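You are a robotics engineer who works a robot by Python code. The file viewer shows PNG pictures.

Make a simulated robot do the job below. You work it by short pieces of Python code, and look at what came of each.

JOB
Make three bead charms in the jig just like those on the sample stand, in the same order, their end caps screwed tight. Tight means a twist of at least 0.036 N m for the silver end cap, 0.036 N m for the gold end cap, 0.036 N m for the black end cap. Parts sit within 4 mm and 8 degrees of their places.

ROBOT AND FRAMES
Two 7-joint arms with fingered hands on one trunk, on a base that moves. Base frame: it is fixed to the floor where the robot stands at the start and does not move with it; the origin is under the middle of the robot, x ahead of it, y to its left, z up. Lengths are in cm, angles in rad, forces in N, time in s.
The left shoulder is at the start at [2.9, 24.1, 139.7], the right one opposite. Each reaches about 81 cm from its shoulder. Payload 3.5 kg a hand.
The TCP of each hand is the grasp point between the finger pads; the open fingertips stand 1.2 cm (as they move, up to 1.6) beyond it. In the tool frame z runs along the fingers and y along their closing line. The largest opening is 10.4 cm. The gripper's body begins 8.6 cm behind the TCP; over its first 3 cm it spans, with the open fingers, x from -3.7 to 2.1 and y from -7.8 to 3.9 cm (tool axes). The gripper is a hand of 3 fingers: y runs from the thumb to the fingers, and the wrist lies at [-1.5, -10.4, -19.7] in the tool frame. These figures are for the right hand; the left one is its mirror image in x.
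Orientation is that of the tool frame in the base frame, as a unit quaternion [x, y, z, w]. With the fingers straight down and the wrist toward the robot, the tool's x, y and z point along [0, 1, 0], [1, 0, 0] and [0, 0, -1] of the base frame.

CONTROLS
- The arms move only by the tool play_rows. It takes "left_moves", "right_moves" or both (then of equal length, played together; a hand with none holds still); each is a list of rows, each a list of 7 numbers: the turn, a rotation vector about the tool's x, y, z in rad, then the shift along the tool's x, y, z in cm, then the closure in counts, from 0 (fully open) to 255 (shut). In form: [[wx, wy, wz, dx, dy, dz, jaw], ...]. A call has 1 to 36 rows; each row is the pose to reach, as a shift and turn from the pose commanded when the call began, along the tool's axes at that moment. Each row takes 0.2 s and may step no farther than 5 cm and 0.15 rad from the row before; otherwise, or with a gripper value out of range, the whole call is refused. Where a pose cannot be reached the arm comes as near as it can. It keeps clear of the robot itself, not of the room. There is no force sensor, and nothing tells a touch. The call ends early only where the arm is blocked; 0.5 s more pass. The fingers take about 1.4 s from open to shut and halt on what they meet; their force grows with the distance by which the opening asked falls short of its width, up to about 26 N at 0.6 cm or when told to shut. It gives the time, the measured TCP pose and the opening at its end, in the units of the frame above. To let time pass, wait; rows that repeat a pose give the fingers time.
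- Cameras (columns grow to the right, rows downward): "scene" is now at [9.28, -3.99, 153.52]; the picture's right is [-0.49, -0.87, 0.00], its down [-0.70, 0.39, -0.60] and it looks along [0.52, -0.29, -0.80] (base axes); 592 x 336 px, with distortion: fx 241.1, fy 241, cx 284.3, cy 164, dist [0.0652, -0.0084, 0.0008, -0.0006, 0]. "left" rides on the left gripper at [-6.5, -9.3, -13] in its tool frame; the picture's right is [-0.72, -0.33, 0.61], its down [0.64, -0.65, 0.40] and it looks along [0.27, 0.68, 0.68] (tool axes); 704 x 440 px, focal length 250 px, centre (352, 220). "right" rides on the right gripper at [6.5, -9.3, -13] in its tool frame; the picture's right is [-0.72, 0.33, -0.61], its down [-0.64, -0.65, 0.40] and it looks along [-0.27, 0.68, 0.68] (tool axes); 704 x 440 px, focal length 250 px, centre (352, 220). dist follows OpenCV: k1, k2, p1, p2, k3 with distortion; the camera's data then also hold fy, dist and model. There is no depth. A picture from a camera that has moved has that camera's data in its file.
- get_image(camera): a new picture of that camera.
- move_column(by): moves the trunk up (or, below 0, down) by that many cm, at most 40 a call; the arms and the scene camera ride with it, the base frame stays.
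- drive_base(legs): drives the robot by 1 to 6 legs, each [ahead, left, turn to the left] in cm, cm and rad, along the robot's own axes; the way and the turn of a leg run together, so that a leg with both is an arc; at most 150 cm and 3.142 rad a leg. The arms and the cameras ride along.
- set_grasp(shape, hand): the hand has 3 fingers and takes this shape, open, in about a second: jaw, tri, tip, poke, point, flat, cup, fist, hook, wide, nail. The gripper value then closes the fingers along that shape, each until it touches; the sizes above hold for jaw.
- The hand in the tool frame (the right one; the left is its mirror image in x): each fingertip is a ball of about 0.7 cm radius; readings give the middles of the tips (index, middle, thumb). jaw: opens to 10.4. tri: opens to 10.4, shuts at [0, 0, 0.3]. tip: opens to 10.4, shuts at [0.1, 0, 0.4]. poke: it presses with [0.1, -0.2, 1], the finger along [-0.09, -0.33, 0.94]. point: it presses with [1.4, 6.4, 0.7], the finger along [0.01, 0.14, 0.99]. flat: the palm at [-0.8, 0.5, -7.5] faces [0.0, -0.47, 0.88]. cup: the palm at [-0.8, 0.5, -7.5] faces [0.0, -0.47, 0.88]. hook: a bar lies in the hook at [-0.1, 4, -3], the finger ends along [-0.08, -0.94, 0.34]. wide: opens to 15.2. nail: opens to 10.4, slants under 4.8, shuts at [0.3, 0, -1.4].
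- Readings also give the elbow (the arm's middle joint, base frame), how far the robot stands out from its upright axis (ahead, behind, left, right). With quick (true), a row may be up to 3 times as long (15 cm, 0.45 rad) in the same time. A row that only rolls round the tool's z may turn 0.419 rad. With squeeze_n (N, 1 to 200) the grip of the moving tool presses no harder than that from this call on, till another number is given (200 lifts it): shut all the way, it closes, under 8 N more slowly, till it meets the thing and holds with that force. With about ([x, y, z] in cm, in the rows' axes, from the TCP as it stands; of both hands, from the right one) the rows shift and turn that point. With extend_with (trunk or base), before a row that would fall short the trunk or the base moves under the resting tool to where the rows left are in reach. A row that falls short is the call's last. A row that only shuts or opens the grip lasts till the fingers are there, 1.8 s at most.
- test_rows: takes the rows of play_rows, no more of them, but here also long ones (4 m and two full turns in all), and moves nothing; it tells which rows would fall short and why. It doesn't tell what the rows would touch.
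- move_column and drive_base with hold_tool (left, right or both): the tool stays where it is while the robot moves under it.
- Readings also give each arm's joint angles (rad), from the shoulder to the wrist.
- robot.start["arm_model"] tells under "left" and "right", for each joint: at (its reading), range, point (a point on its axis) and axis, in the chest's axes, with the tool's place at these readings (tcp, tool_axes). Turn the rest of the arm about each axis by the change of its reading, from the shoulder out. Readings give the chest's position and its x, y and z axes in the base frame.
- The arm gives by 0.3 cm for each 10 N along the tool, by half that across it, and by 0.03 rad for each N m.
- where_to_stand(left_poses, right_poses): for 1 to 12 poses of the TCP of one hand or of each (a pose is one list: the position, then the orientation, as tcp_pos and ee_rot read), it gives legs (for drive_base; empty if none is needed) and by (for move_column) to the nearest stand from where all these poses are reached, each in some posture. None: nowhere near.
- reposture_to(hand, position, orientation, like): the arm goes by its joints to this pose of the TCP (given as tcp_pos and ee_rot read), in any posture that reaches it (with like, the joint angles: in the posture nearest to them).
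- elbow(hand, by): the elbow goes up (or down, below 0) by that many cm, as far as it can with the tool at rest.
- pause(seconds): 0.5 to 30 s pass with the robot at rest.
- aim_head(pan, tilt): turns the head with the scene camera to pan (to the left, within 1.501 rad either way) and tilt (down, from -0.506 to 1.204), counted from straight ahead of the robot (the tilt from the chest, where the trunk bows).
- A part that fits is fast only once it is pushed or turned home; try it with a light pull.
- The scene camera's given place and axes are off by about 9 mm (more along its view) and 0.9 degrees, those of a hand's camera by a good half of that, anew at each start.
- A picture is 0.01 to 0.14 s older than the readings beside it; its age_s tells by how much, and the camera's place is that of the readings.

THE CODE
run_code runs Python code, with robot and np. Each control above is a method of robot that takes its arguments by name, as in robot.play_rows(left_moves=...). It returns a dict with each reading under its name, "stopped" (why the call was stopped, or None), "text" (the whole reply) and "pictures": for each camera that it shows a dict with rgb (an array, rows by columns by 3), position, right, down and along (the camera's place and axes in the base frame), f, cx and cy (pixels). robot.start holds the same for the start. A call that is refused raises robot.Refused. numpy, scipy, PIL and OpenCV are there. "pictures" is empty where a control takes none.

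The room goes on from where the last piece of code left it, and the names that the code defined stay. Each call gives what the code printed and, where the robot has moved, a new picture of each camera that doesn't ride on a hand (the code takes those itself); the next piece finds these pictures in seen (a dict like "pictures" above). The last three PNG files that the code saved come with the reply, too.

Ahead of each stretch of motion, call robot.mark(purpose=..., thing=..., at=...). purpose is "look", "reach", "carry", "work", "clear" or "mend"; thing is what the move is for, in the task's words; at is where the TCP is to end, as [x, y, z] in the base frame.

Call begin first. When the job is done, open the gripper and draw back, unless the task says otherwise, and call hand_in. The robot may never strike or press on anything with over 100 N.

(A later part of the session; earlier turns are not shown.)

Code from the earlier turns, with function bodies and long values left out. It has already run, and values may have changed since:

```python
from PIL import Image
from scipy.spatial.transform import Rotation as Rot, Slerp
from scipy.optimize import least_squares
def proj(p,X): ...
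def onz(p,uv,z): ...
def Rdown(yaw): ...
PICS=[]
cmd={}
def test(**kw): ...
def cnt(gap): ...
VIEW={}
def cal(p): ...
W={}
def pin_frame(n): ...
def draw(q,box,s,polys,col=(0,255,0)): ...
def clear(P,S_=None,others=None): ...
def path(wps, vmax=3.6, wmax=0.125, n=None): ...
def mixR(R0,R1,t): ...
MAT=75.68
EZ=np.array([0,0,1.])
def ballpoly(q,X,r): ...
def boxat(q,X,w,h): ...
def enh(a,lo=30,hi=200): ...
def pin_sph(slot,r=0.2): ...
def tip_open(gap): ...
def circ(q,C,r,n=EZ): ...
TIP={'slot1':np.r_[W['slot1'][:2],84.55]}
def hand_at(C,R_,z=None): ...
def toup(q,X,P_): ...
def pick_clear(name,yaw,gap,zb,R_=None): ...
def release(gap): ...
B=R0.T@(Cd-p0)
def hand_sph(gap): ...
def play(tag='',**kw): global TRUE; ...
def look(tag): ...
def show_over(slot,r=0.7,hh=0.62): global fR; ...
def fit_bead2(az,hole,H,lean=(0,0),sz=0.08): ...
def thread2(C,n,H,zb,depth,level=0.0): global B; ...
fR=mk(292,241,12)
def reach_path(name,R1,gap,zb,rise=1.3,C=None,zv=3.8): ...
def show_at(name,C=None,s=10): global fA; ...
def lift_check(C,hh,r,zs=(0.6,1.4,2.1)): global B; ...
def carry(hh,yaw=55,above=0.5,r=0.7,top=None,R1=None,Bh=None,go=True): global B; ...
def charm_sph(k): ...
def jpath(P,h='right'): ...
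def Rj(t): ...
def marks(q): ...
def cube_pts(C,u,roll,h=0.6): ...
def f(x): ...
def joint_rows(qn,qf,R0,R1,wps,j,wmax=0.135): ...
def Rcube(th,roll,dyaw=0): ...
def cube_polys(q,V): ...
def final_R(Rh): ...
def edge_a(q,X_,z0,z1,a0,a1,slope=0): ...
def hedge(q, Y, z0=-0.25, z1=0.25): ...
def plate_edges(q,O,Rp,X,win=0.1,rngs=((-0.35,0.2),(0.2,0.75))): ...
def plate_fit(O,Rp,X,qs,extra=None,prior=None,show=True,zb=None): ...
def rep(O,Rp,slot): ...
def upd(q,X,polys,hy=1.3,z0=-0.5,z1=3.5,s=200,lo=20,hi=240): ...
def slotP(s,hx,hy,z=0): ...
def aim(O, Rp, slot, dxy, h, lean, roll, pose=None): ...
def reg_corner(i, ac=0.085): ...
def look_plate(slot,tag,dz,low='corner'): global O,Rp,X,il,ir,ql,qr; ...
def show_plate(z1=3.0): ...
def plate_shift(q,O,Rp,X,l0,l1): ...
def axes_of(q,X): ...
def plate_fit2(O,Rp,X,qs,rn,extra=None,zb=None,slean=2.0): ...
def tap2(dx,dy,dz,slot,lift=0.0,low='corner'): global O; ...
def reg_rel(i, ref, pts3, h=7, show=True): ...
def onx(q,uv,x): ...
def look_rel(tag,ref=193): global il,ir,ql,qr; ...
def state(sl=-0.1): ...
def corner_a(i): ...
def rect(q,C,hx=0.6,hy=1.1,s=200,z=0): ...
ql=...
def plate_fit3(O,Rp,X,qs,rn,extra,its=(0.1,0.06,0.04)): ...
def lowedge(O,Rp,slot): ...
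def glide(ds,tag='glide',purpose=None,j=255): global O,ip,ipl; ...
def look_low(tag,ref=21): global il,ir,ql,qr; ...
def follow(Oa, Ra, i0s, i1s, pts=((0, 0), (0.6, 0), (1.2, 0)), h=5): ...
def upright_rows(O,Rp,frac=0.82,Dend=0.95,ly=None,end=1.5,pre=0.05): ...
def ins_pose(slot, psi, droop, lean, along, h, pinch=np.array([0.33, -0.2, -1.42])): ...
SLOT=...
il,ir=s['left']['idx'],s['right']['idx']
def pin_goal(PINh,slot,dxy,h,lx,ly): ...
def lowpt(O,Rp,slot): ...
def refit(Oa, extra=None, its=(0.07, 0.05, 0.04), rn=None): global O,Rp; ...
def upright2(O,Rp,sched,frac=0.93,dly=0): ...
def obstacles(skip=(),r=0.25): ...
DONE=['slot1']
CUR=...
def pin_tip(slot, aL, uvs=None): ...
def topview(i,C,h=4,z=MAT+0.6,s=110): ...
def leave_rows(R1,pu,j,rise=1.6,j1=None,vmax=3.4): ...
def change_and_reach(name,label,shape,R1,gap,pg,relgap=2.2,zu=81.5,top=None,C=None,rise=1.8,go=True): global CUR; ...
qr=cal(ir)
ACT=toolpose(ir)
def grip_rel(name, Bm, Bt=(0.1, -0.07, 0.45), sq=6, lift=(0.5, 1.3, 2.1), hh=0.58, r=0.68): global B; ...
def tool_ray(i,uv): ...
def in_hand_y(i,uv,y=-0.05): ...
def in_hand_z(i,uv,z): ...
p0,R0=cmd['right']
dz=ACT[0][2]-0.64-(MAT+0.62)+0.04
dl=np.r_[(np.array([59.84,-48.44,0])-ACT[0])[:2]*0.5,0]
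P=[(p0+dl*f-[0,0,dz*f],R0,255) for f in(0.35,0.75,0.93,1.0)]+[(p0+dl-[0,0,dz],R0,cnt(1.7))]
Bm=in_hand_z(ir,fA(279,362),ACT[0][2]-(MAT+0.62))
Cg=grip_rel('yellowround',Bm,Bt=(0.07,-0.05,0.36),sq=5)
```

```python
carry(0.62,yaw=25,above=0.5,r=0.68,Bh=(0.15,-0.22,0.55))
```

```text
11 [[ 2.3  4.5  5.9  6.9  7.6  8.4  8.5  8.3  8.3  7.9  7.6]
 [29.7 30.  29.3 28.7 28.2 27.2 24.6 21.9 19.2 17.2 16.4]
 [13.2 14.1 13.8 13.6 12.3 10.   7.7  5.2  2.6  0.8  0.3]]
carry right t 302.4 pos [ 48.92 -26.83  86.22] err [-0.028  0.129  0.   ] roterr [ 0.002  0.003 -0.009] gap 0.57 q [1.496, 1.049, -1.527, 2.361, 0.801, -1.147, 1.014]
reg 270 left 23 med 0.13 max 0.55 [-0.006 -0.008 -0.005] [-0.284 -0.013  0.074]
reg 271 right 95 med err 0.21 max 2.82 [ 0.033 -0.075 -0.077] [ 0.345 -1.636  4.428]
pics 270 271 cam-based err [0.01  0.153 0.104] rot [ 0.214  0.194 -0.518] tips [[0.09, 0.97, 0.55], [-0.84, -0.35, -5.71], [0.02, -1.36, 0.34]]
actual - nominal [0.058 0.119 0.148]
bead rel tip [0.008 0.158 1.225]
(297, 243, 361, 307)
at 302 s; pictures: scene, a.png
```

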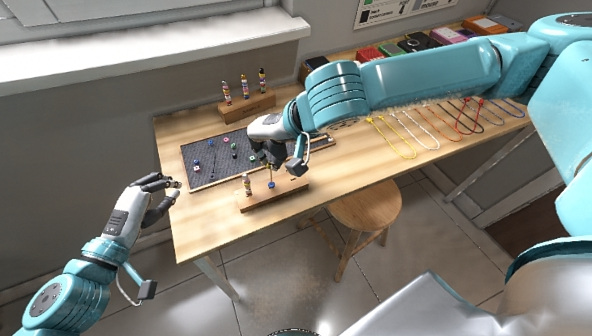

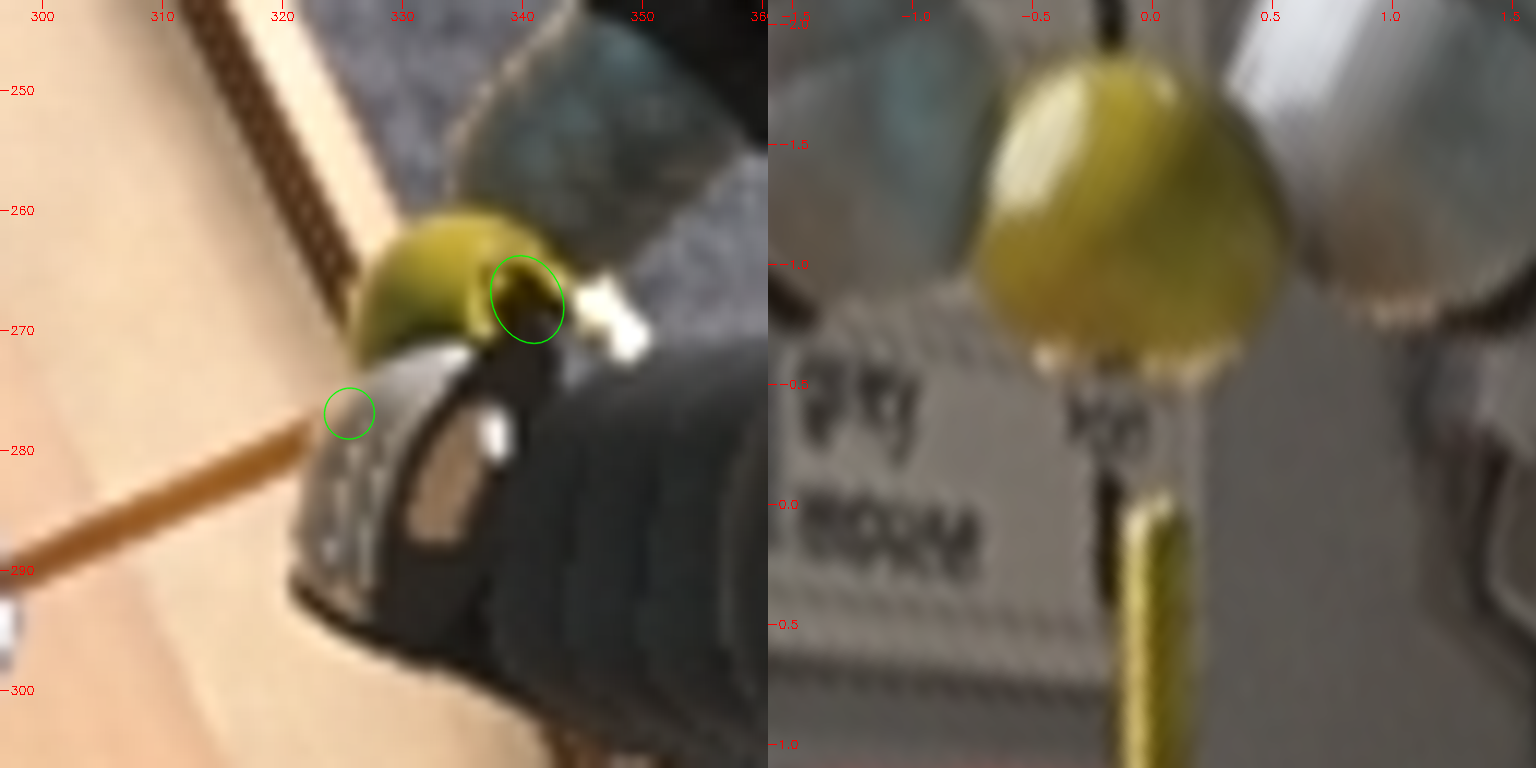

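```python
Told=pin_tip(SLOT,0.025,[fR(50,560),fR(280,450)]);da=toup(ql,Told,TIP[SLOT])[0,0]
C,n=fit_bead2((-0.11-da,0.58),fR(520,299),1.24,lean=(2,0))
thread2(C,n,1.24,0.58,0.75);show_over(SLOT,0.68,0.62)
```

```text
tip moved [-0.022 -0.013] rel slot [0.01 0.05 7.2 ]
centre rel tip [0.056 0.194 1.212] n [-0.033 -0.011  0.999] res [-0.1  0.4 -0.1  0.2] in hand [ 0.16  -0.187  0.563]
correction [-0.03  -0.106 -0.   ]
thread right t 303.8 pos [ 49.17 -27.18  85.25] err [ 0.272 -0.18   0.256] roterr [-0.005 -0.009  0.003] gap 0.8 q [1.466, 1.054, -1.538, 2.349, 0.757, -1.122, 1.011]
reg 272 left 22 med 0.1 max 0.52 [ 0.005 -0.005 -0.012] [-0.087  0.201 -0.55 ]
reg 273 right 100 med err 0.17 max 3.02 [ 0.065 -0.009 -0.161] [-0.323 -1.772  3.607]
pics 272 273 cam-based err [ 0.278 -0.139  0.218] rot [-0.209 -0.412  0.003] tips [[0.06, 1.13, 0.53], [-0.83, -0.21, -5.37], [0.02, -1.36, 0.34]]
actual - nominal [ 0.289 -0.115  0.248]
bead rel tip [ 0.279 -0.142  0.098]
(301, 236, 365, 300)
at 304 s; pictures: scene, a.png
```

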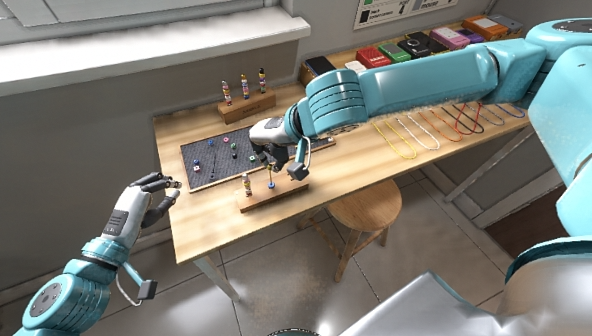

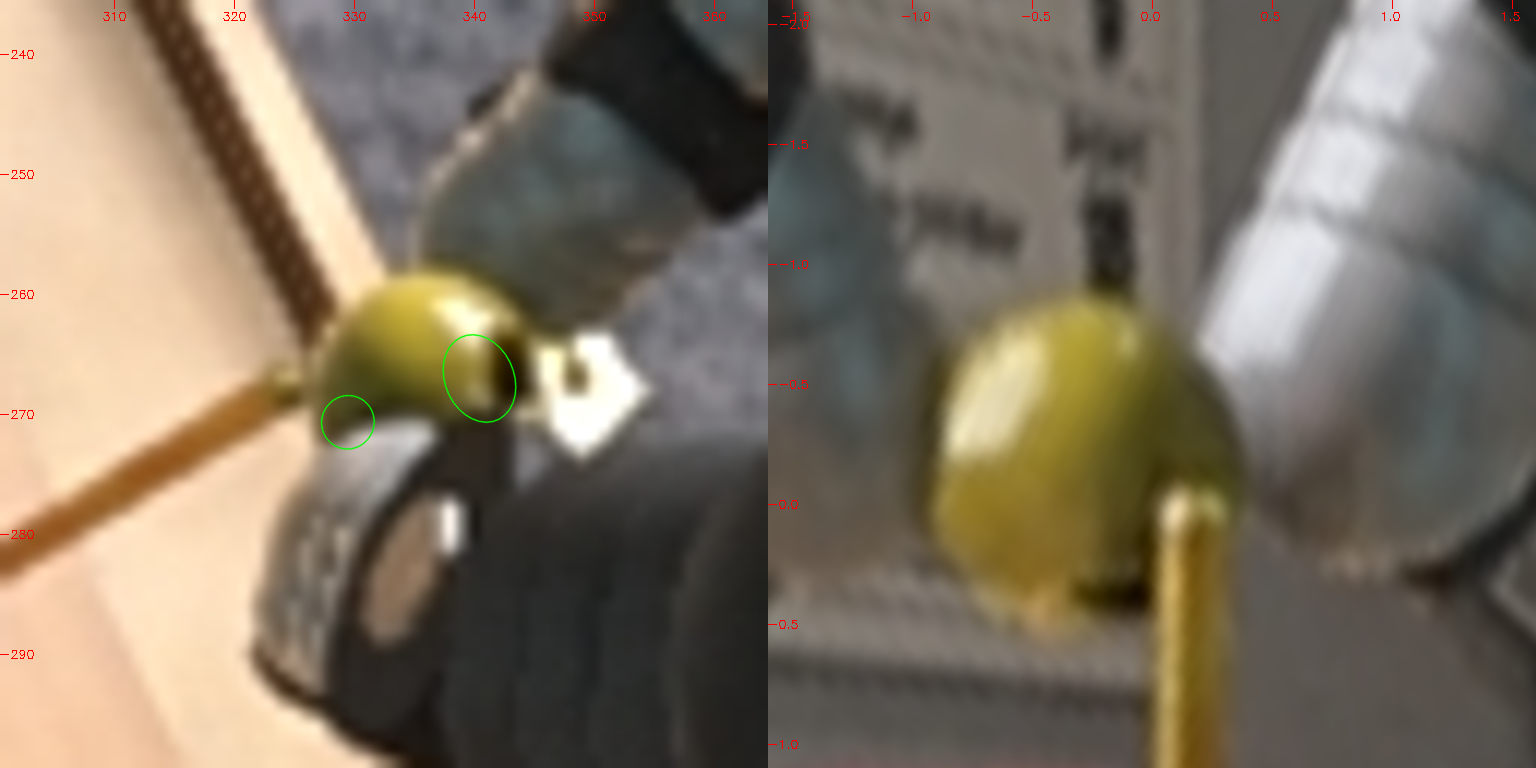

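```python
T=TIP[SLOT];C0=ACT[0]+ACT[1]@B
def fit_round(Cl,botl,Cr,topr,rr=0.58,C0=None,n0=(0,0)):
    # sphere centre and hole centres as seen: left (a,z), right pixels
    T=TIP[SLOT];C0=ACT[0]+ACT[1]@B if C0 is None else C0
    def un(x): n=np.r_[x[3:],1];return C0+x[:3],n/np.linalg.norm(n)
    def f(x):
        C,n=un(x);r=[x[:3]/0.5,(x[3:]-n0)/1.0,(toup(ql,T,C)[0]-Cl)/0.025,(proj(qr,C)-Cr)/0.4]
        if botl is not None: r.append((toup(ql,T,C-n*rr)[0]-botl)/0.03)
        if topr is not None: r.append((proj(qr,C+n*rr)-topr)/0.4)
        return np.concatenate(r)
    s=least_squares(f,np.r_[0,0,0,n0]);C,n=un(s.x);print('centre rel tip',(C-T).round(2),'n',n.round(2),'tilt',np.degrees(np.arccos(n[2])).round(1),'res',s.fun[5:].round(1),'in hand',(ACT[1].T@(C-ACT[0])).round(2),(ACT[1].T@n).round(2));return C,n
C,n=fit_round((-0.28,0.17),(-0.14,-0.36),fR(432,386),fR(512,368))
Image.fromarray(np.hstack([upd(ql,W[SLOT],[],z1=8.7,s=105),upd(cal(il-2),W[SLOT],[],z1=8.7,s=105)])).save('b.png')
a=draw(qr,boxat(qr,C,50,50),16,[ballpoly(qr,C,0.68),circ(qr,C+n*0.58,0.2)]);Image.fromarray(enh(a,0,200)).save('a.png')
```

```text
centre rel tip [ 0.34 -0.09  0.19] n [ 0.31 -0.19  0.93] tilt 21.6 res [-0.4  0.2 -0.9  1.1 -0.4  0.3  0.3 -0.4] in hand [ 0.18 -0.11  0.47] [-0.31  0.21 -0.93]
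at 304 s; pictures: b.png, a.png
```

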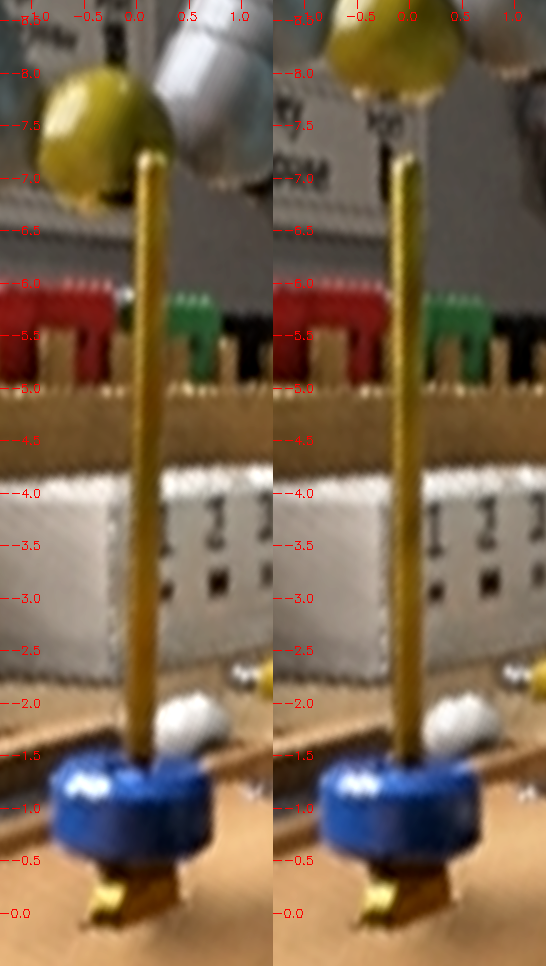

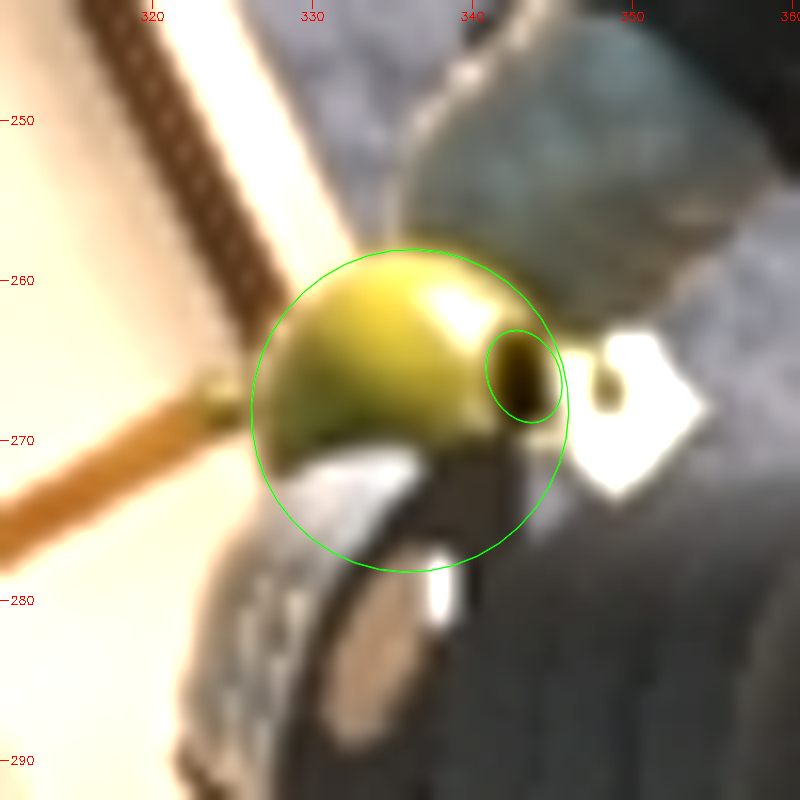

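```python
p0,R0=cmd['right'];B=ACT[1].T@(C-ACT[0]);NB=ACT[1].T@n;rv=np.cross(n,EZ);rv=rv/np.linalg.norm(rv)*np.arccos(n[2])*0.85;R1=Rot.from_rotvec(rv).as_matrix()@R0;Cc=p0+R0@B;T=TIP[SLOT]
wp=[(Cc,R0),(Cc+[0.05,-0.05,0.8],mixR(R0,R1,0.1)),(T+[0.05,0,1.9],mixR(R0,R1,0.75)),(T+[0,0,1.85],R1)]
P=path([(c-R_@B,R_,255) for c,R_ in wp],wmax=0.11)+[(T+[0,0,0.62+z]-R1@B,R1,255) for z in(0.75,0.4,0.28)]
print(len(P),clear(P,S_=tip_open(1.3),others=charm_sph('slot1')));r=test(right=P);print(jpath(P)[-1])
if r['text'].startswith('every'):
    robot.mark(purpose='mend',thing=CUR,at=[float(v) for v in P[-1][0]]);play('level',right=P);look('over');show_over(SLOT,0.68,0.58)
```

```text
8 [[ 7.4  8.   8.3  8.3  8.2  7.7  7.4  7.3]
 [16.4 16.6 16.6 16.6 16.6 16.4 16.3 16.3]
 [ 3.7  3.9  4.   4.   4.   3.8  3.7  3.6]]
every row is in reach
right fingertips at the last pose, as now bent (base frame): [[49.9, -26.5, 85.9], [47.5, -27.1, 91.4], [47.8, -27.6, 85.7]]
[ 1.343  0.97  -1.553  2.507  0.303 -1.411  1.088]
level right t 305.7 pos [ 48.83 -26.76  86.39] err [0.128 0.206 0.427] roterr [-0.    -0.002  0.002] gap 0.79 q [1.401, 0.97, -1.604, 2.51, 0.314, -1.405, 1.115]
reg 274 left 24 med 0.15 max 2.19 [0.008 0.008 0.008] [-0.093  0.013 -0.134]
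reg 275 right 131 med err 0.23 max 4.26 [ 0.054 -0.006 -0.036] [-1.333 -0.709  4.695]
pics 274 275 cam-based err [0.236 0.039 0.32 ] rot [ 0.116 -0.001 -0.046] tips [[0.06, 1.13, 0.53], [-0.83, -0.21, -5.37], [0.02, -1.36, 0.34]]
actual - nominal [0.293 0.015 0.369]
bead rel tip [0.236 0.04  1.22 ]
(292, 241, 356, 305)
at 306 s; pictures: scene, a.png
```

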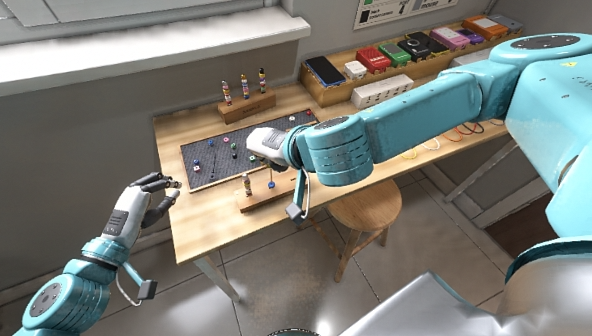

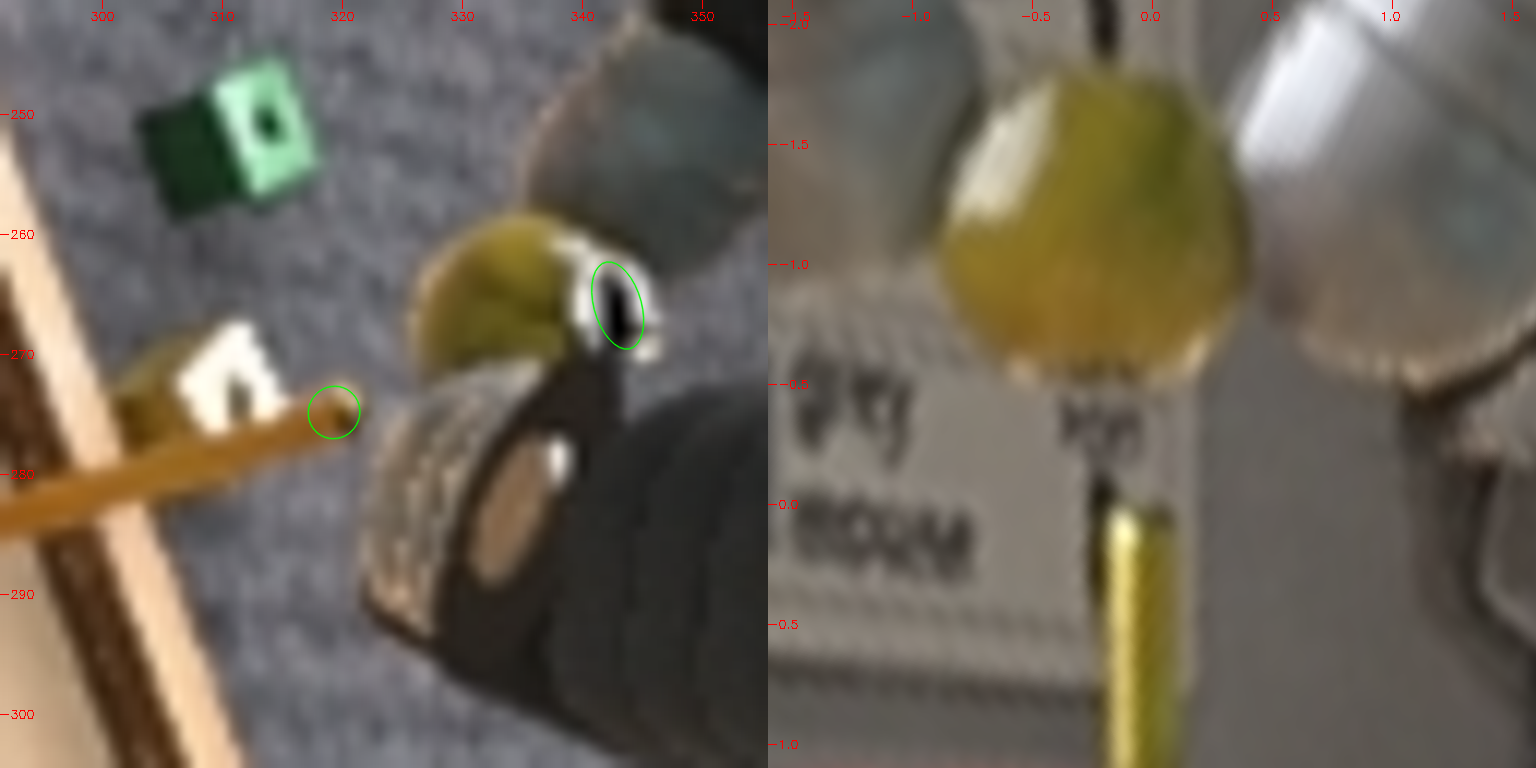

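```python
def step(d,fs=((0.8,0.35),(1,0.75),(1,1)),tag='near',j=255):
    p0,R0=cmd['right'];d=np.array(d,float);P=[(p0+d*[a,a,b],R0,j) for a,b in fs];A0=ACT[0].copy()
    robot.mark(purpose='carry',thing=CUR,at=[float(v) for v in P[-1][0]]);play(tag,right=P);look(tag);print('asked',d.round(2),'moved',(ACT[0]-A0).round(2))
def bottom(C,n,H): b=C-n*H/2-TIP[SLOT];print('bottom rel tip',b.round(2));return b
Told=pin_tip(SLOT,-0.045,[fR(50,503),fR(280,432)]);da=toup(ql,Told,TIP[SLOT])[0,0]
C,n=fit_round((-0.235-da,1.16),(-0.19-da,0.57),fR(530,330),fR(617,303));B=ACT[1].T@(C-ACT[0]);b=bottom(C,n,1.24)
step([-b[0],-b[1],0.15-b[2]]);show_over(SLOT,0.68,0.58)
```

```text
tip moved [ 0.053 -0.019] rel slot [0.06 0.04 7.2 ]
centre rel tip [0.19 0.06 1.16] n [ 0.12 -0.02  0.99] tilt 6.7 res [-0.6  0.1 -0.3  0.5  0.1  0.6 -0.3  0.1] in hand [ 0.19 -0.11  0.53] [-0.32  0.28 -0.91]
bottom rel tip [0.12 0.07 0.55]
near right t 306.4 pos [ 48.69 -27.14  85.84] err [ 0.11  -0.129  0.249] roterr [-0.001 -0.     0.002] gap 0.79 q [1.389, 0.977, -1.609, 2.512, 0.298, -1.4, 1.117]
reg 276 left 24 med 0.17 max 0.51 [0.015 0.005 0.004] [-0.071 -0.081 -0.171]
reg 277 right 115 med err 0.14 max 4.29 [ 0.021 -0.043 -0.021] [-0.663 -0.535  2.702]
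pics 276 277 cam-based err [ 0.143 -0.054  0.33 ] rot [-0.166  0.047  0.043] tips [[0.06, 1.13, 0.53], [-0.83, -0.21, -5.37], [0.02, -1.36, 0.34]]
actual - nominal [ 0.201 -0.051  0.404]
asked [-0.12 -0.07 -0.4 ] moved [-0.22 -0.14 -0.36]
bead rel tip [-0.021 -0.078  0.8  ]
(297, 236, 361, 300)
at 306 s; pictures: scene, a.png
```

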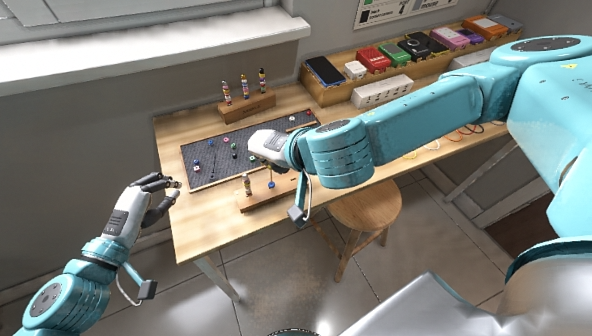

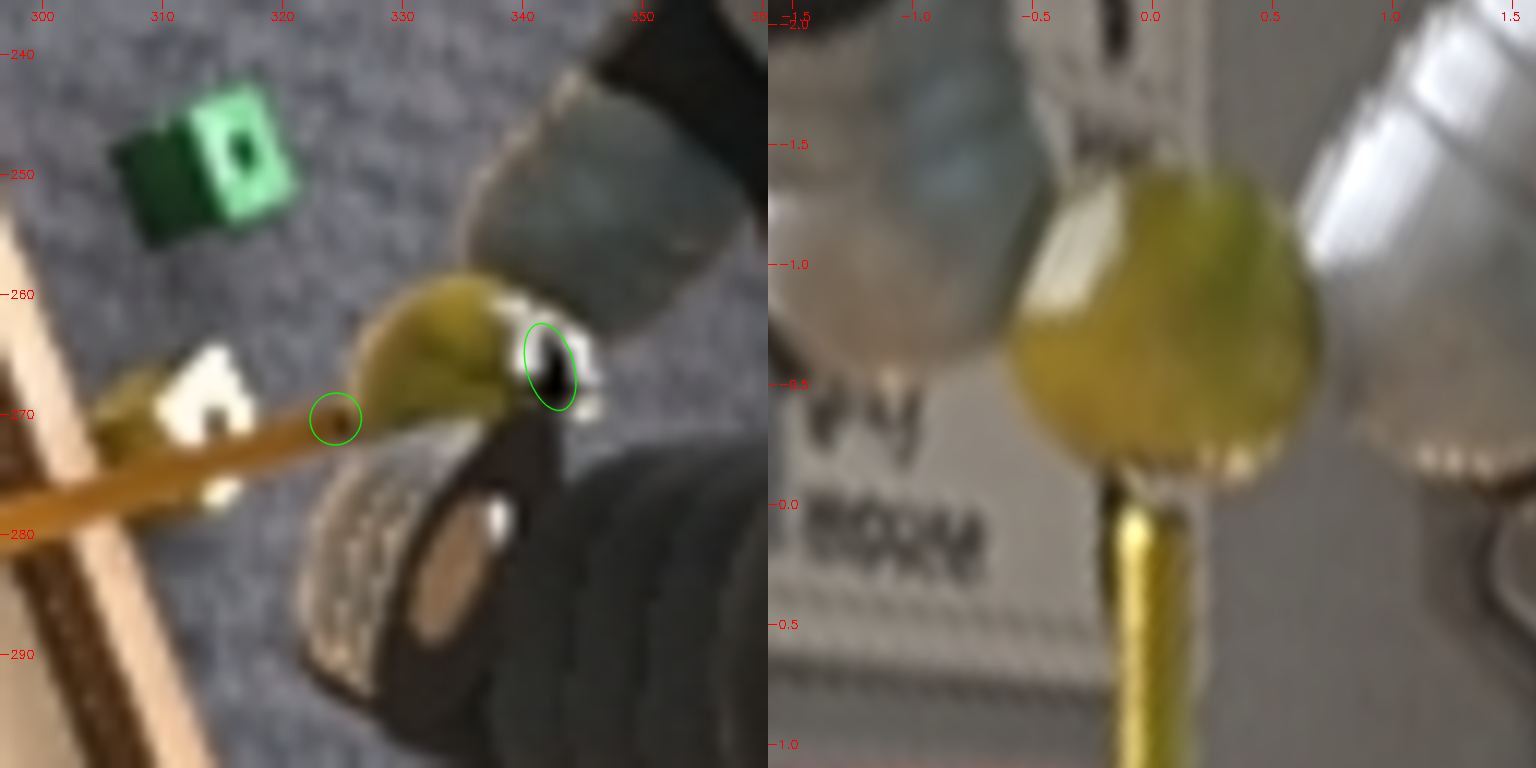

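```python
step([0.07,0.05,-0.9],fs=((0.9,0.08),(1,0.3),(1,0.65),(1,1)),tag='thread');show_over(SLOT,0.68,0.58)
```

```text
thread right t 307.5 pos [ 48.73 -27.02  84.87] err [ 0.099 -0.045  0.172] roterr [ 0.002 -0.001  0.002] gap 0.79 q [1.365, 0.969, -1.621, 2.496, 0.264, -1.389, 1.124]
reg 278 left 24 med 0.12 max 2.92 [ 0.018 -0.001 -0.002] [-0.022 -0.31   0.028]
reg 279 right 113 med err 0.22 max 4.26 [ 0.102 -0.033  0.015] [ 0.594 -0.885  1.424]
pics 278 279 cam-based err [0.152 0.009 0.273] rot [0.01  0.068 0.006] tips [[0.06, 1.13, 0.53], [-0.83, -0.21, -5.37], [0.02, -1.36, 0.34]]
actual - nominal [ 0.192 -0.001  0.354]
asked [ 0.07  0.05 -0.9 ] moved [ 0.06  0.1  -0.95]
bead rel tip [ 0.039  0.022 -0.15 ]
(308, 235, 372, 299)
at 308 s; pictures: scene, a.png
```

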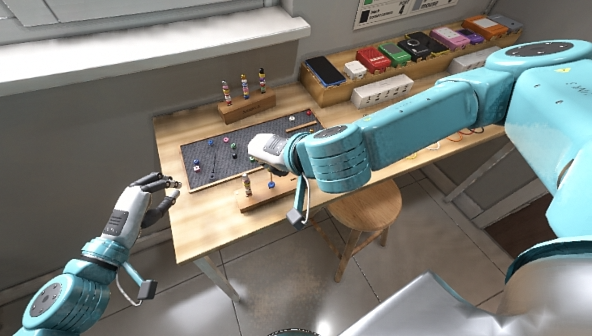

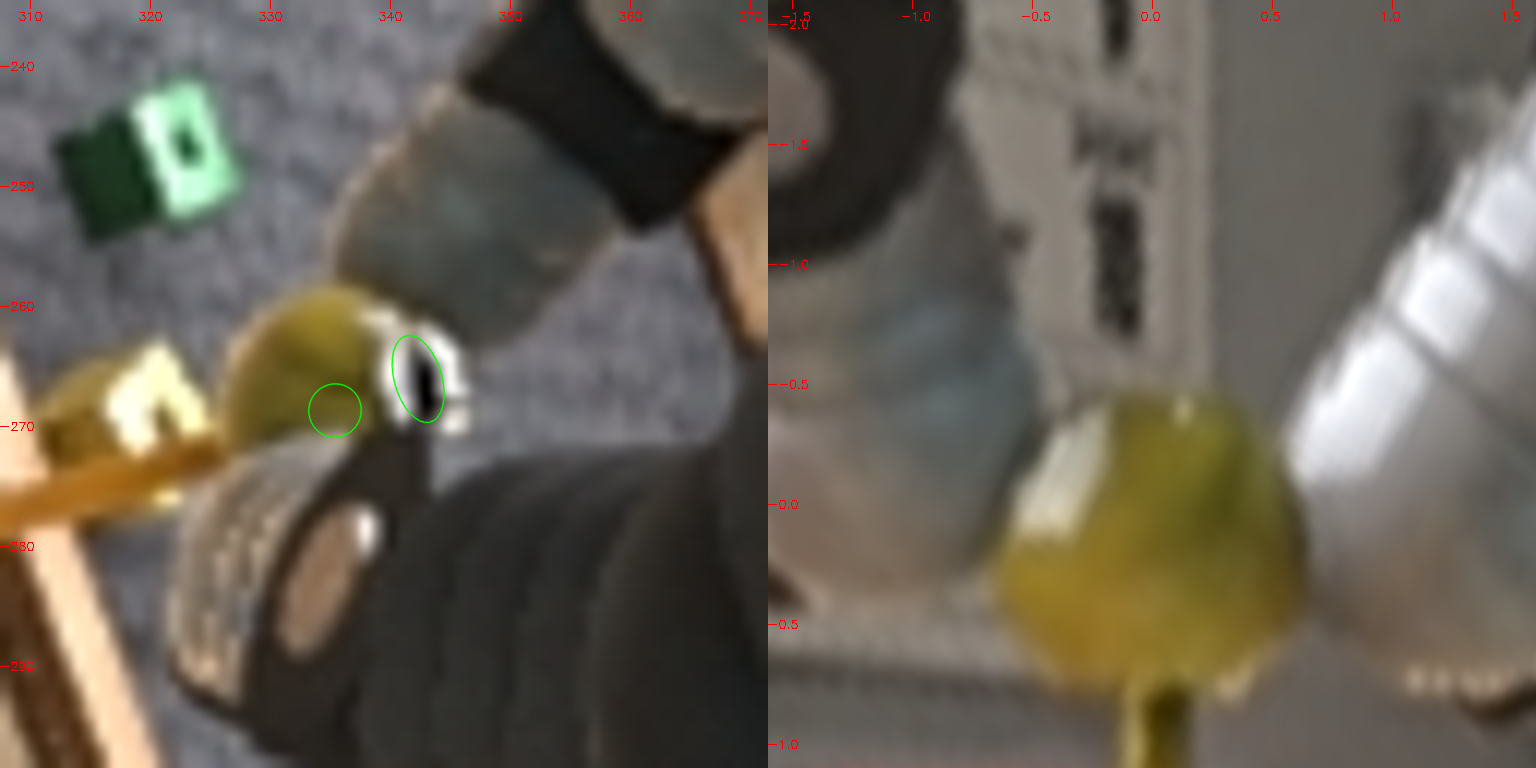

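```python
def best_views(X_,n=8):
    best=[]
    for p in PICS:
        if p['cam']=='right' and p['idx'] in VIEW:
            q=cal(p['idx']);v=X_-q['position'];u_=proj(q,X_);d=np.linalg.norm(v)
            if v@q['along']>0 and 20<u_[0]<684 and 20<u_[1]<420 and not(u_[0]>330 and 150<u_[1]<330) and not u_[0]>560: best.append((round(float(d),1),p['idx']))
    return sorted(best)[:n]
bv=best_views(W['pinkcube']);print(bv,best_views(W['yellowcube']))
Image.fromarray(np.vstack([np.hstack([topview(i,W[k],h=1.6,z=MAT+1.18,s=140) for _,i in best_views(W[k],4)]) for k in('pinkcube','yellowcube')])).save('a.png')
def black_sph(): e_,u_,_=pin_frame('black');return np.array([np.r_[(e_+u_*t)[:2],MAT+0.35,0.75 if t<1.2 else 0.2] for t in np.arange(0,7.9,0.4)])
for y_ in range(-20,151,10):
    R_=Rdown(y_);p_=hand_at(W['pinkcube'],R_,76.45);c=clear([(p_,R_,0)],S_=tip_open(1.9),others=black_sph());print(y_,pick_clear('pinkcube',y_,1.9,76.45),c.ravel()[1:])
```

```text
[(13.7, 105), (14.3, 113), (14.6, 111), (19.7, 97), (19.9, 187), (20.0, 95), (20.5, 185), (20.7, 99)] [(12.2, 251), (12.9, 249), (14.1, 13), (14.1, 253), (14.4, 97), (14.8, 31), (14.8, 95), (15.1, 73)]
-20 (-0.75, 'blueround') [-0.3  2.2]
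-10 (-0.82, 'blueround') [-0.3  1.8]
0 (-0.68, 'blueround') [0.9 1.4]
10 (-0.41, 'blueround') [2.6 1. ]
20 (-0.13, 'blueround') [4.1 0.7]
30 (0.15, 'blueround') [4.9 0.4]
40 (0.44, 'blueround') [5.1 0.2]
50 (0.44, 'left') [4.9 0.3]
60 (0.32, 'left') [4.6 0.5]
70 (0.25, 'left') [4.2 0.6]
80 (0.22, 'left') [3.6 0.6]
90 (0.23, 'left') [2.9 0.7]
100 (0.27, 'left') [2.3 0.9]
110 (0.35, 'left') [1.8 1.1]
120 (0.39, 'blueround') [1.3 1.4]
130 (0.1, 'blueround') [1.1 1.8]
140 (-0.18, 'blueround') [1.2 2.2]
150 (-0.46, 'blueround') [1.6 2.6]
at 308 s; pictures: a.png
```

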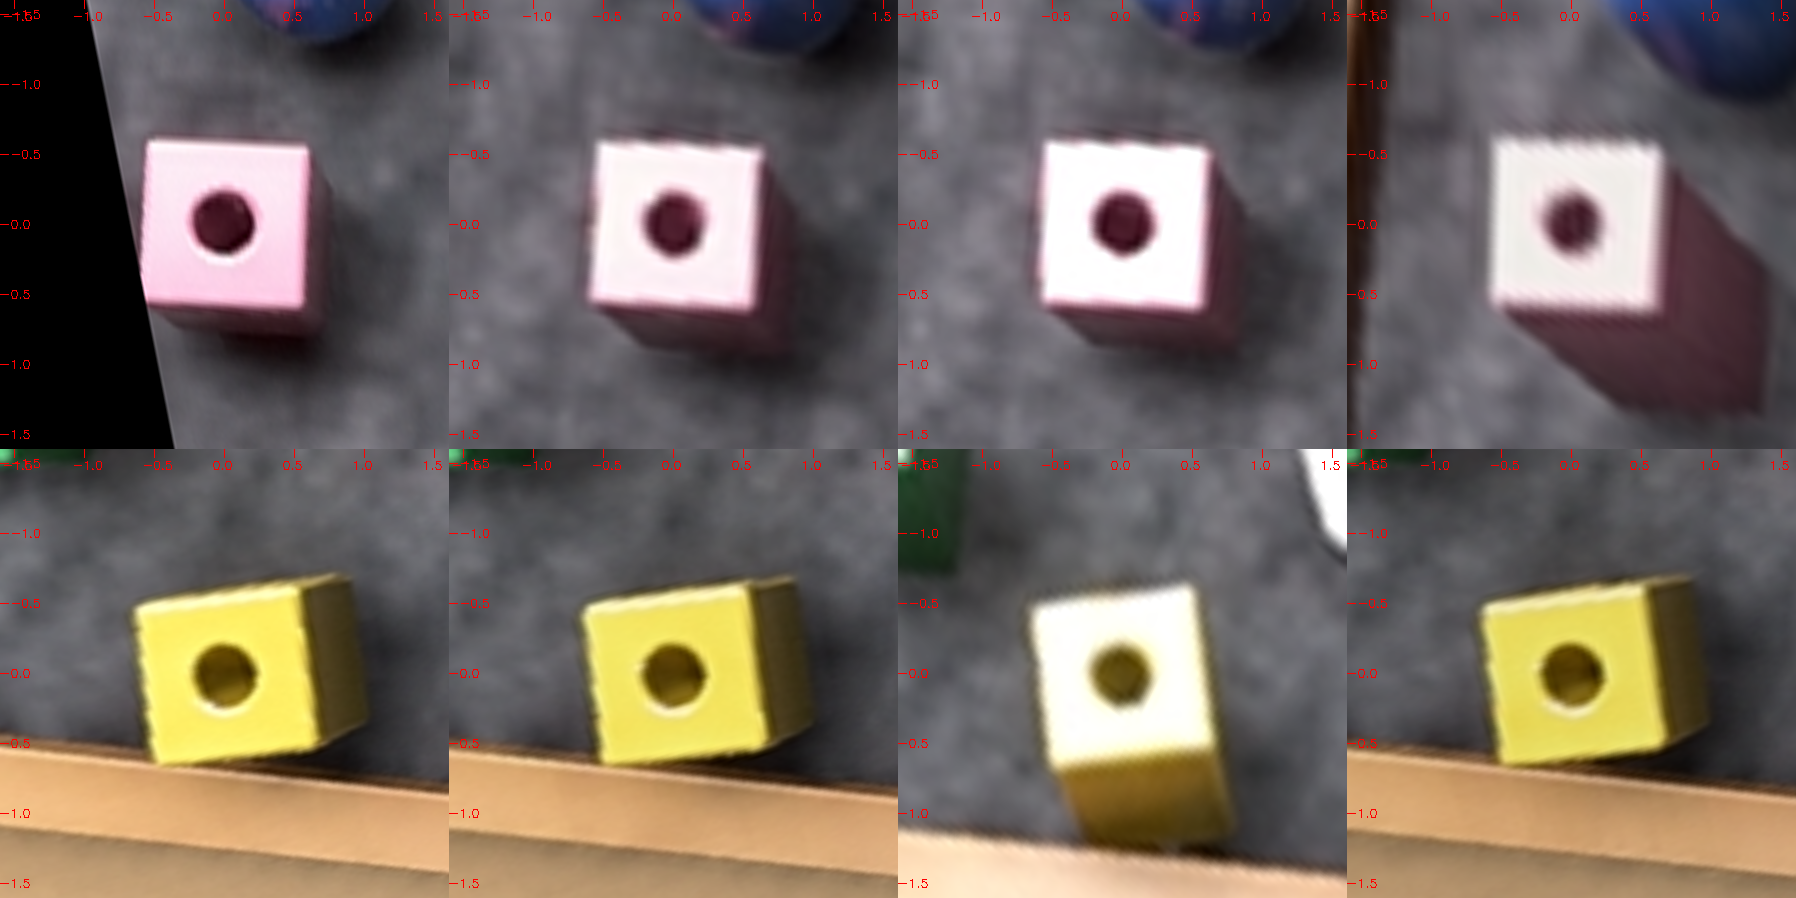

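```python
def next_bead(name,label,yaw,gap,zb=76.95,top=None,rise=1.4,relgap=None,zv=3.8,R1=None,go=True,extra=None):
    global CUR
    P=reach_path(name,Rdown(yaw) if R1 is None else R1,gap,zb,rise=rise,zv=zv);oth=obstacles([name])
    if extra is not None: oth=np.vstack([oth,extra])
    cl=clear(P,S_=tip_open(gap+0.1),others=oth);print(len(P),cl);r=test(right=P)
    if not go: return
    assert cl[1].min()>0.9 and cl[2].min()>0.1 and r['text'].startswith('every')
    release(relgap or gap)
    CUR=label;robot.mark(purpose='reach',thing=CUR,at=[float(v) for v in P[-1][0]])
    play('reach',right=P);look('at');show_at(name,None if top is None else np.r_[W[name][:2],MAT+top])
next_bead('pinkcube','pink cube bead',87.5,1.9,top=1.18,extra=black_sph())
```

```text
13 [[ 7.1  7.3  7.3  7.3  7.9  8.7  8.2  7.6  6.6  5.3  3.2  0.9  0. ]
 [16.  14.3 12.6 11.1  9.6  8.1  6.6  5.2  4.   3.3  3.2  3.1  3.1]
 [ 0.7  0.2  1.   1.9  2.4  3.1  4.3  5.9  6.1  4.7  3.3  1.6  1.1]]
every row is in reach
right fingertips at the last pose, as now bent (base frame): [[63.0, -12.4, 76.9], [63.9, -13.9, 82.7], [63.0, -14.8, 77.1]]
release right t 308.9 pos [ 48.74 -27.02  84.88] err [ 0.111 -0.055  0.193] roterr [ 0.001 -0.003  0.001] gap 2.13 q [1.363, 0.97, -1.621, 2.496, 0.262, -1.389, 1.124]
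reach right t 311.9 pos [ 62.85 -13.65  77.32] err [-0.067 -0.118  0.17 ] roterr [0.002 0.002 0.006] gap 2.15 q [1.44, 0.283, -1.511, 0.977, 1.892, -0.976, -1.052]
reg 280 left 15 med 0.13 max 2.76 [ 0.007 -0.006  0.008] [-0.253  0.105 -0.006]
reg 281 right 40 med err 0.54 max 3.43 [ 0.117 -0.076 -0.138] [  0.798 -10.183   2.797]
pics 280 281 cam-based err [-0.143  0.024  0.096] rot [-0.142  0.527  0.562] tips [[0.0, 1.59, 0.31], [-0.93, -0.37, -4.69], [-0.01, -1.72, 0.28]]
actual - nominal [-0.104  0.024  0.167]
tips [[ 62.755 -11.967  77.103]
 [ 62.653 -15.275  77.142]] mid rel [-0.111 -0.054  0.262]
at 312 s; pictures: scene, a.png
```

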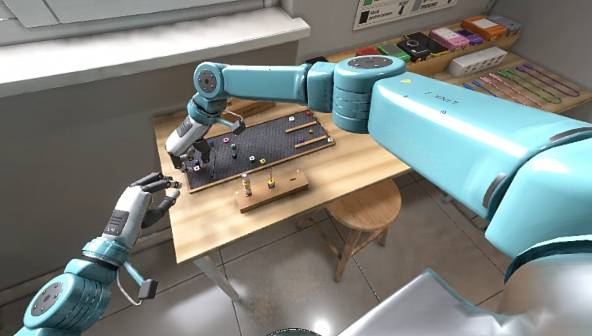

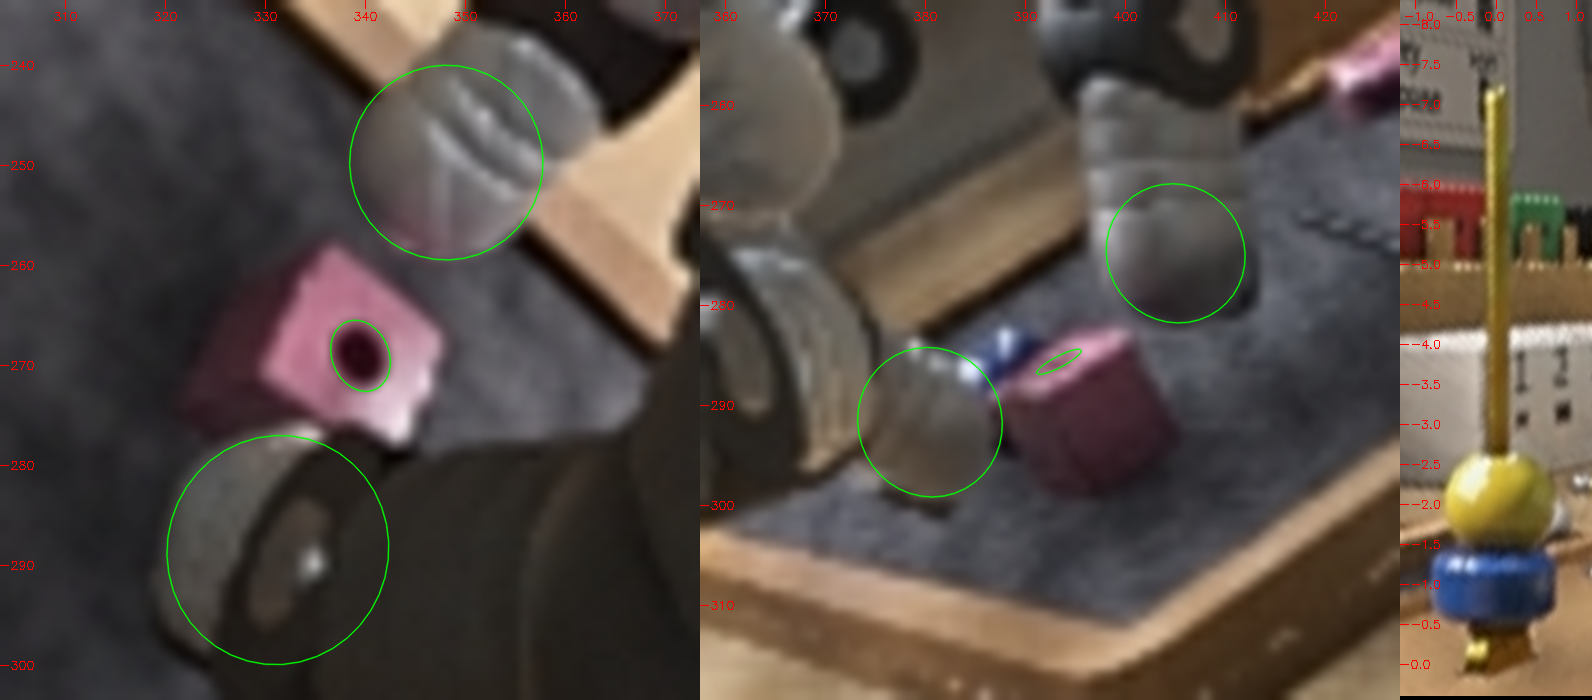

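```python
def centre_from_top(uv,H,dz=0.0):
    Xt=onz(qr,uv,MAT+H+dz);C=np.r_[Xt[:2],MAT+H/2];Bm=ACT[1].T@(C-ACT[0]);print('at',C.round(2),'in hand',Bm.round(2));return Bm
Cg=grip_rel('pinkcube',centre_from_top(fA(357,355),1.18),Bt=(0.08,-0.05,0.40),sq=6,hh=0.59)
```

```text
at [ 62.79 -13.58  76.27] in hand [-0.02 -0.07  0.98]
move [ 0.098 -0.025 -0.577]
grip right t 313.8 pos [ 63.06 -13.59  76.9 ] err [ 0.105 -0.038  0.365] roterr [ 0.005 -0.009 -0.004] gap 1.18 q [1.449, 0.271, -1.541, 0.955, 1.923, -0.962, -1.072]
reg 282 left 15 med 0.16 max 2.92 [ 0.023  0.009 -0.   ] [ 0.226 -0.061 -0.31 ]
reg 283 right 39 med err 0.45 max 3.68 [ 0.073 -0.072  0.005] [  0.548 -15.632   1.503]
pics 282 283 cam-based err [0.018 0.131 0.221] rot [-0.285  0.084  0.022] tips [[0.1, 1.11, 0.32], [-0.87, -0.38, -4.96], [0.01, -1.19, 0.26]]
actual - nominal [-0.002  0.136  0.254]
in hand [ 0.177 -0.163  0.49 ]
tips [[ 62.838 -12.357  76.6  ]
 [ 62.851 -14.658  76.677]] mid rel [ 0.058  0.074 -0.222]
at 314 s; pictures: scene, a.png
```

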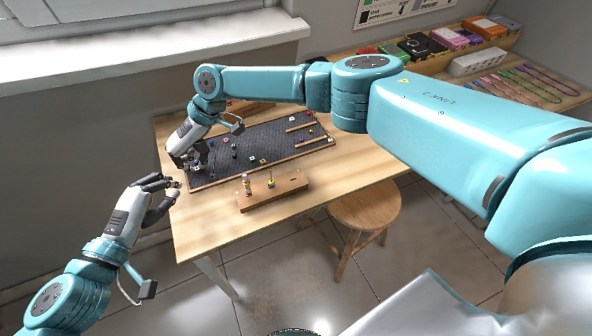

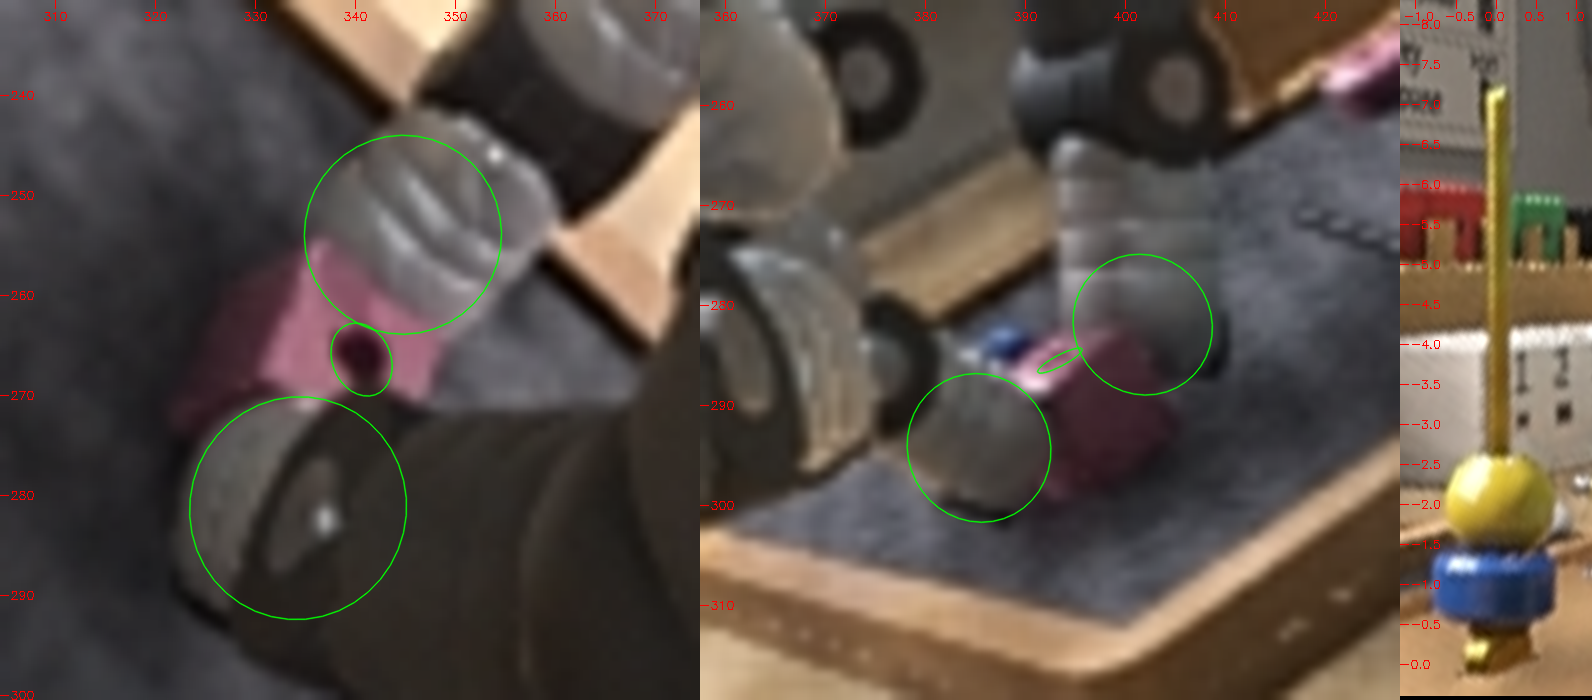

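```python
def carry(hh,yaw=40,above=0.35,r=0.7,R1=None,Bh=None,go=True,lift=2.2,vmax=3.0):
    global B
    if Bh is not None: B=np.array(Bh,float)
    p0,R0=cmd['right'];R1=Rdown(yaw) if R1 is None else R1;p1=TIP[SLOT]+[0,0,hh+above]-R1@B;d=(p1-p0)*[1,1,0];L=np.linalg.norm(d);u=d/L;top=p1[2]+1.25
    w=[(p0,R0,255)]+([(p0+[0,0,lift]+u*0.05,R0,255)] if lift else [])+[(np.r_[(p0+d*0.35)[:2],p0[2]+0.75*(top-p0[2])],mixR(R0,R1,0.35),255),(np.r_[(p1-u*min(2.2,L*0.3))[:2],top],mixR(R0,R1,0.92),255),(p1+[0,0,0.95],R1,255)]
    P=path(w,vmax=vmax,wmax=0.12)+[(p1+[0,0,z],R1,255) for z in(0.45,0.1,0)]
    cl=clear(P,S_=np.vstack([hand_sph(1.3),np.r_[B,hh]]),others=np.vstack([(charm_sph(k) if k in DONE else pin_sph(k,0.2)) for k in TIP]));print(len(P),cl);r_=test(right=P)
    if not go: return
    assert cl[1].min()>1.0 and cl[2].min()>-0.05 and r_['text'].startswith('every')
    robot.mark(purpose='carry',thing=CUR,at=[float(v) for v in P[-1][0]])
    play('carry',right=P);look('over');show_over(SLOT,r,hh)
carry(0.59,yaw=38,above=0.3,r=0.6,Bh=(0.18,-0.12,0.49))
```

```text
14 [[ 0.6  2.8  4.8  6.4  7.5  8.4 10.   8.4  8.7  8.6  8.4  7.9  7.6  7.5]
 [ 3.2  3.2  3.4  4.2  5.8  7.5  9.4 11.4 13.7 15.4 16.1 16.  15.9 15.8]
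 [ 7.4  8.8  9.7  7.8  5.8  4.3  3.4  2.9  2.1  1.4  1.2  0.7  0.4  0.3]]
every row is in reach
right fingertips at the last pose, as now bent (base frame): [[49.7, -26.3, 85.6], [49.0, -28.0, 90.9], [47.9, -27.7, 85.7]]
carry right t 316.9 pos [ 48.99 -27.13  85.95] err [ 0.068 -0.114  0.02 ] roterr [ 0.006 -0.005 -0.008] gap 0.89 q [1.667, 1.1, -1.731, 2.309, 0.927, -0.89, 0.759]
reg 284 left 23 med 0.14 max 0.68 [ 0.012 -0.006 -0.006] [-0.208 -0.193 -0.054]
reg 285 right 84 med err 0.25 max 2.61 [0.026 0.033 0.007] [ 0.526 -0.407  5.54 ]
pics 284 285 cam-based err [-0.005  0.074 -0.043] rot [ 0.593 -0.431 -0.469] tips [[0.15, 1.08, 0.36], [-0.84, -0.32, -5.89], [0.11, -1.19, 0.22]]
actual - nominal [-0.005  0.102  0.007]
bead rel tip [-0.001  0.081  0.846]
(299, 239, 363, 303)
at 317 s; pictures: scene, a.png
```

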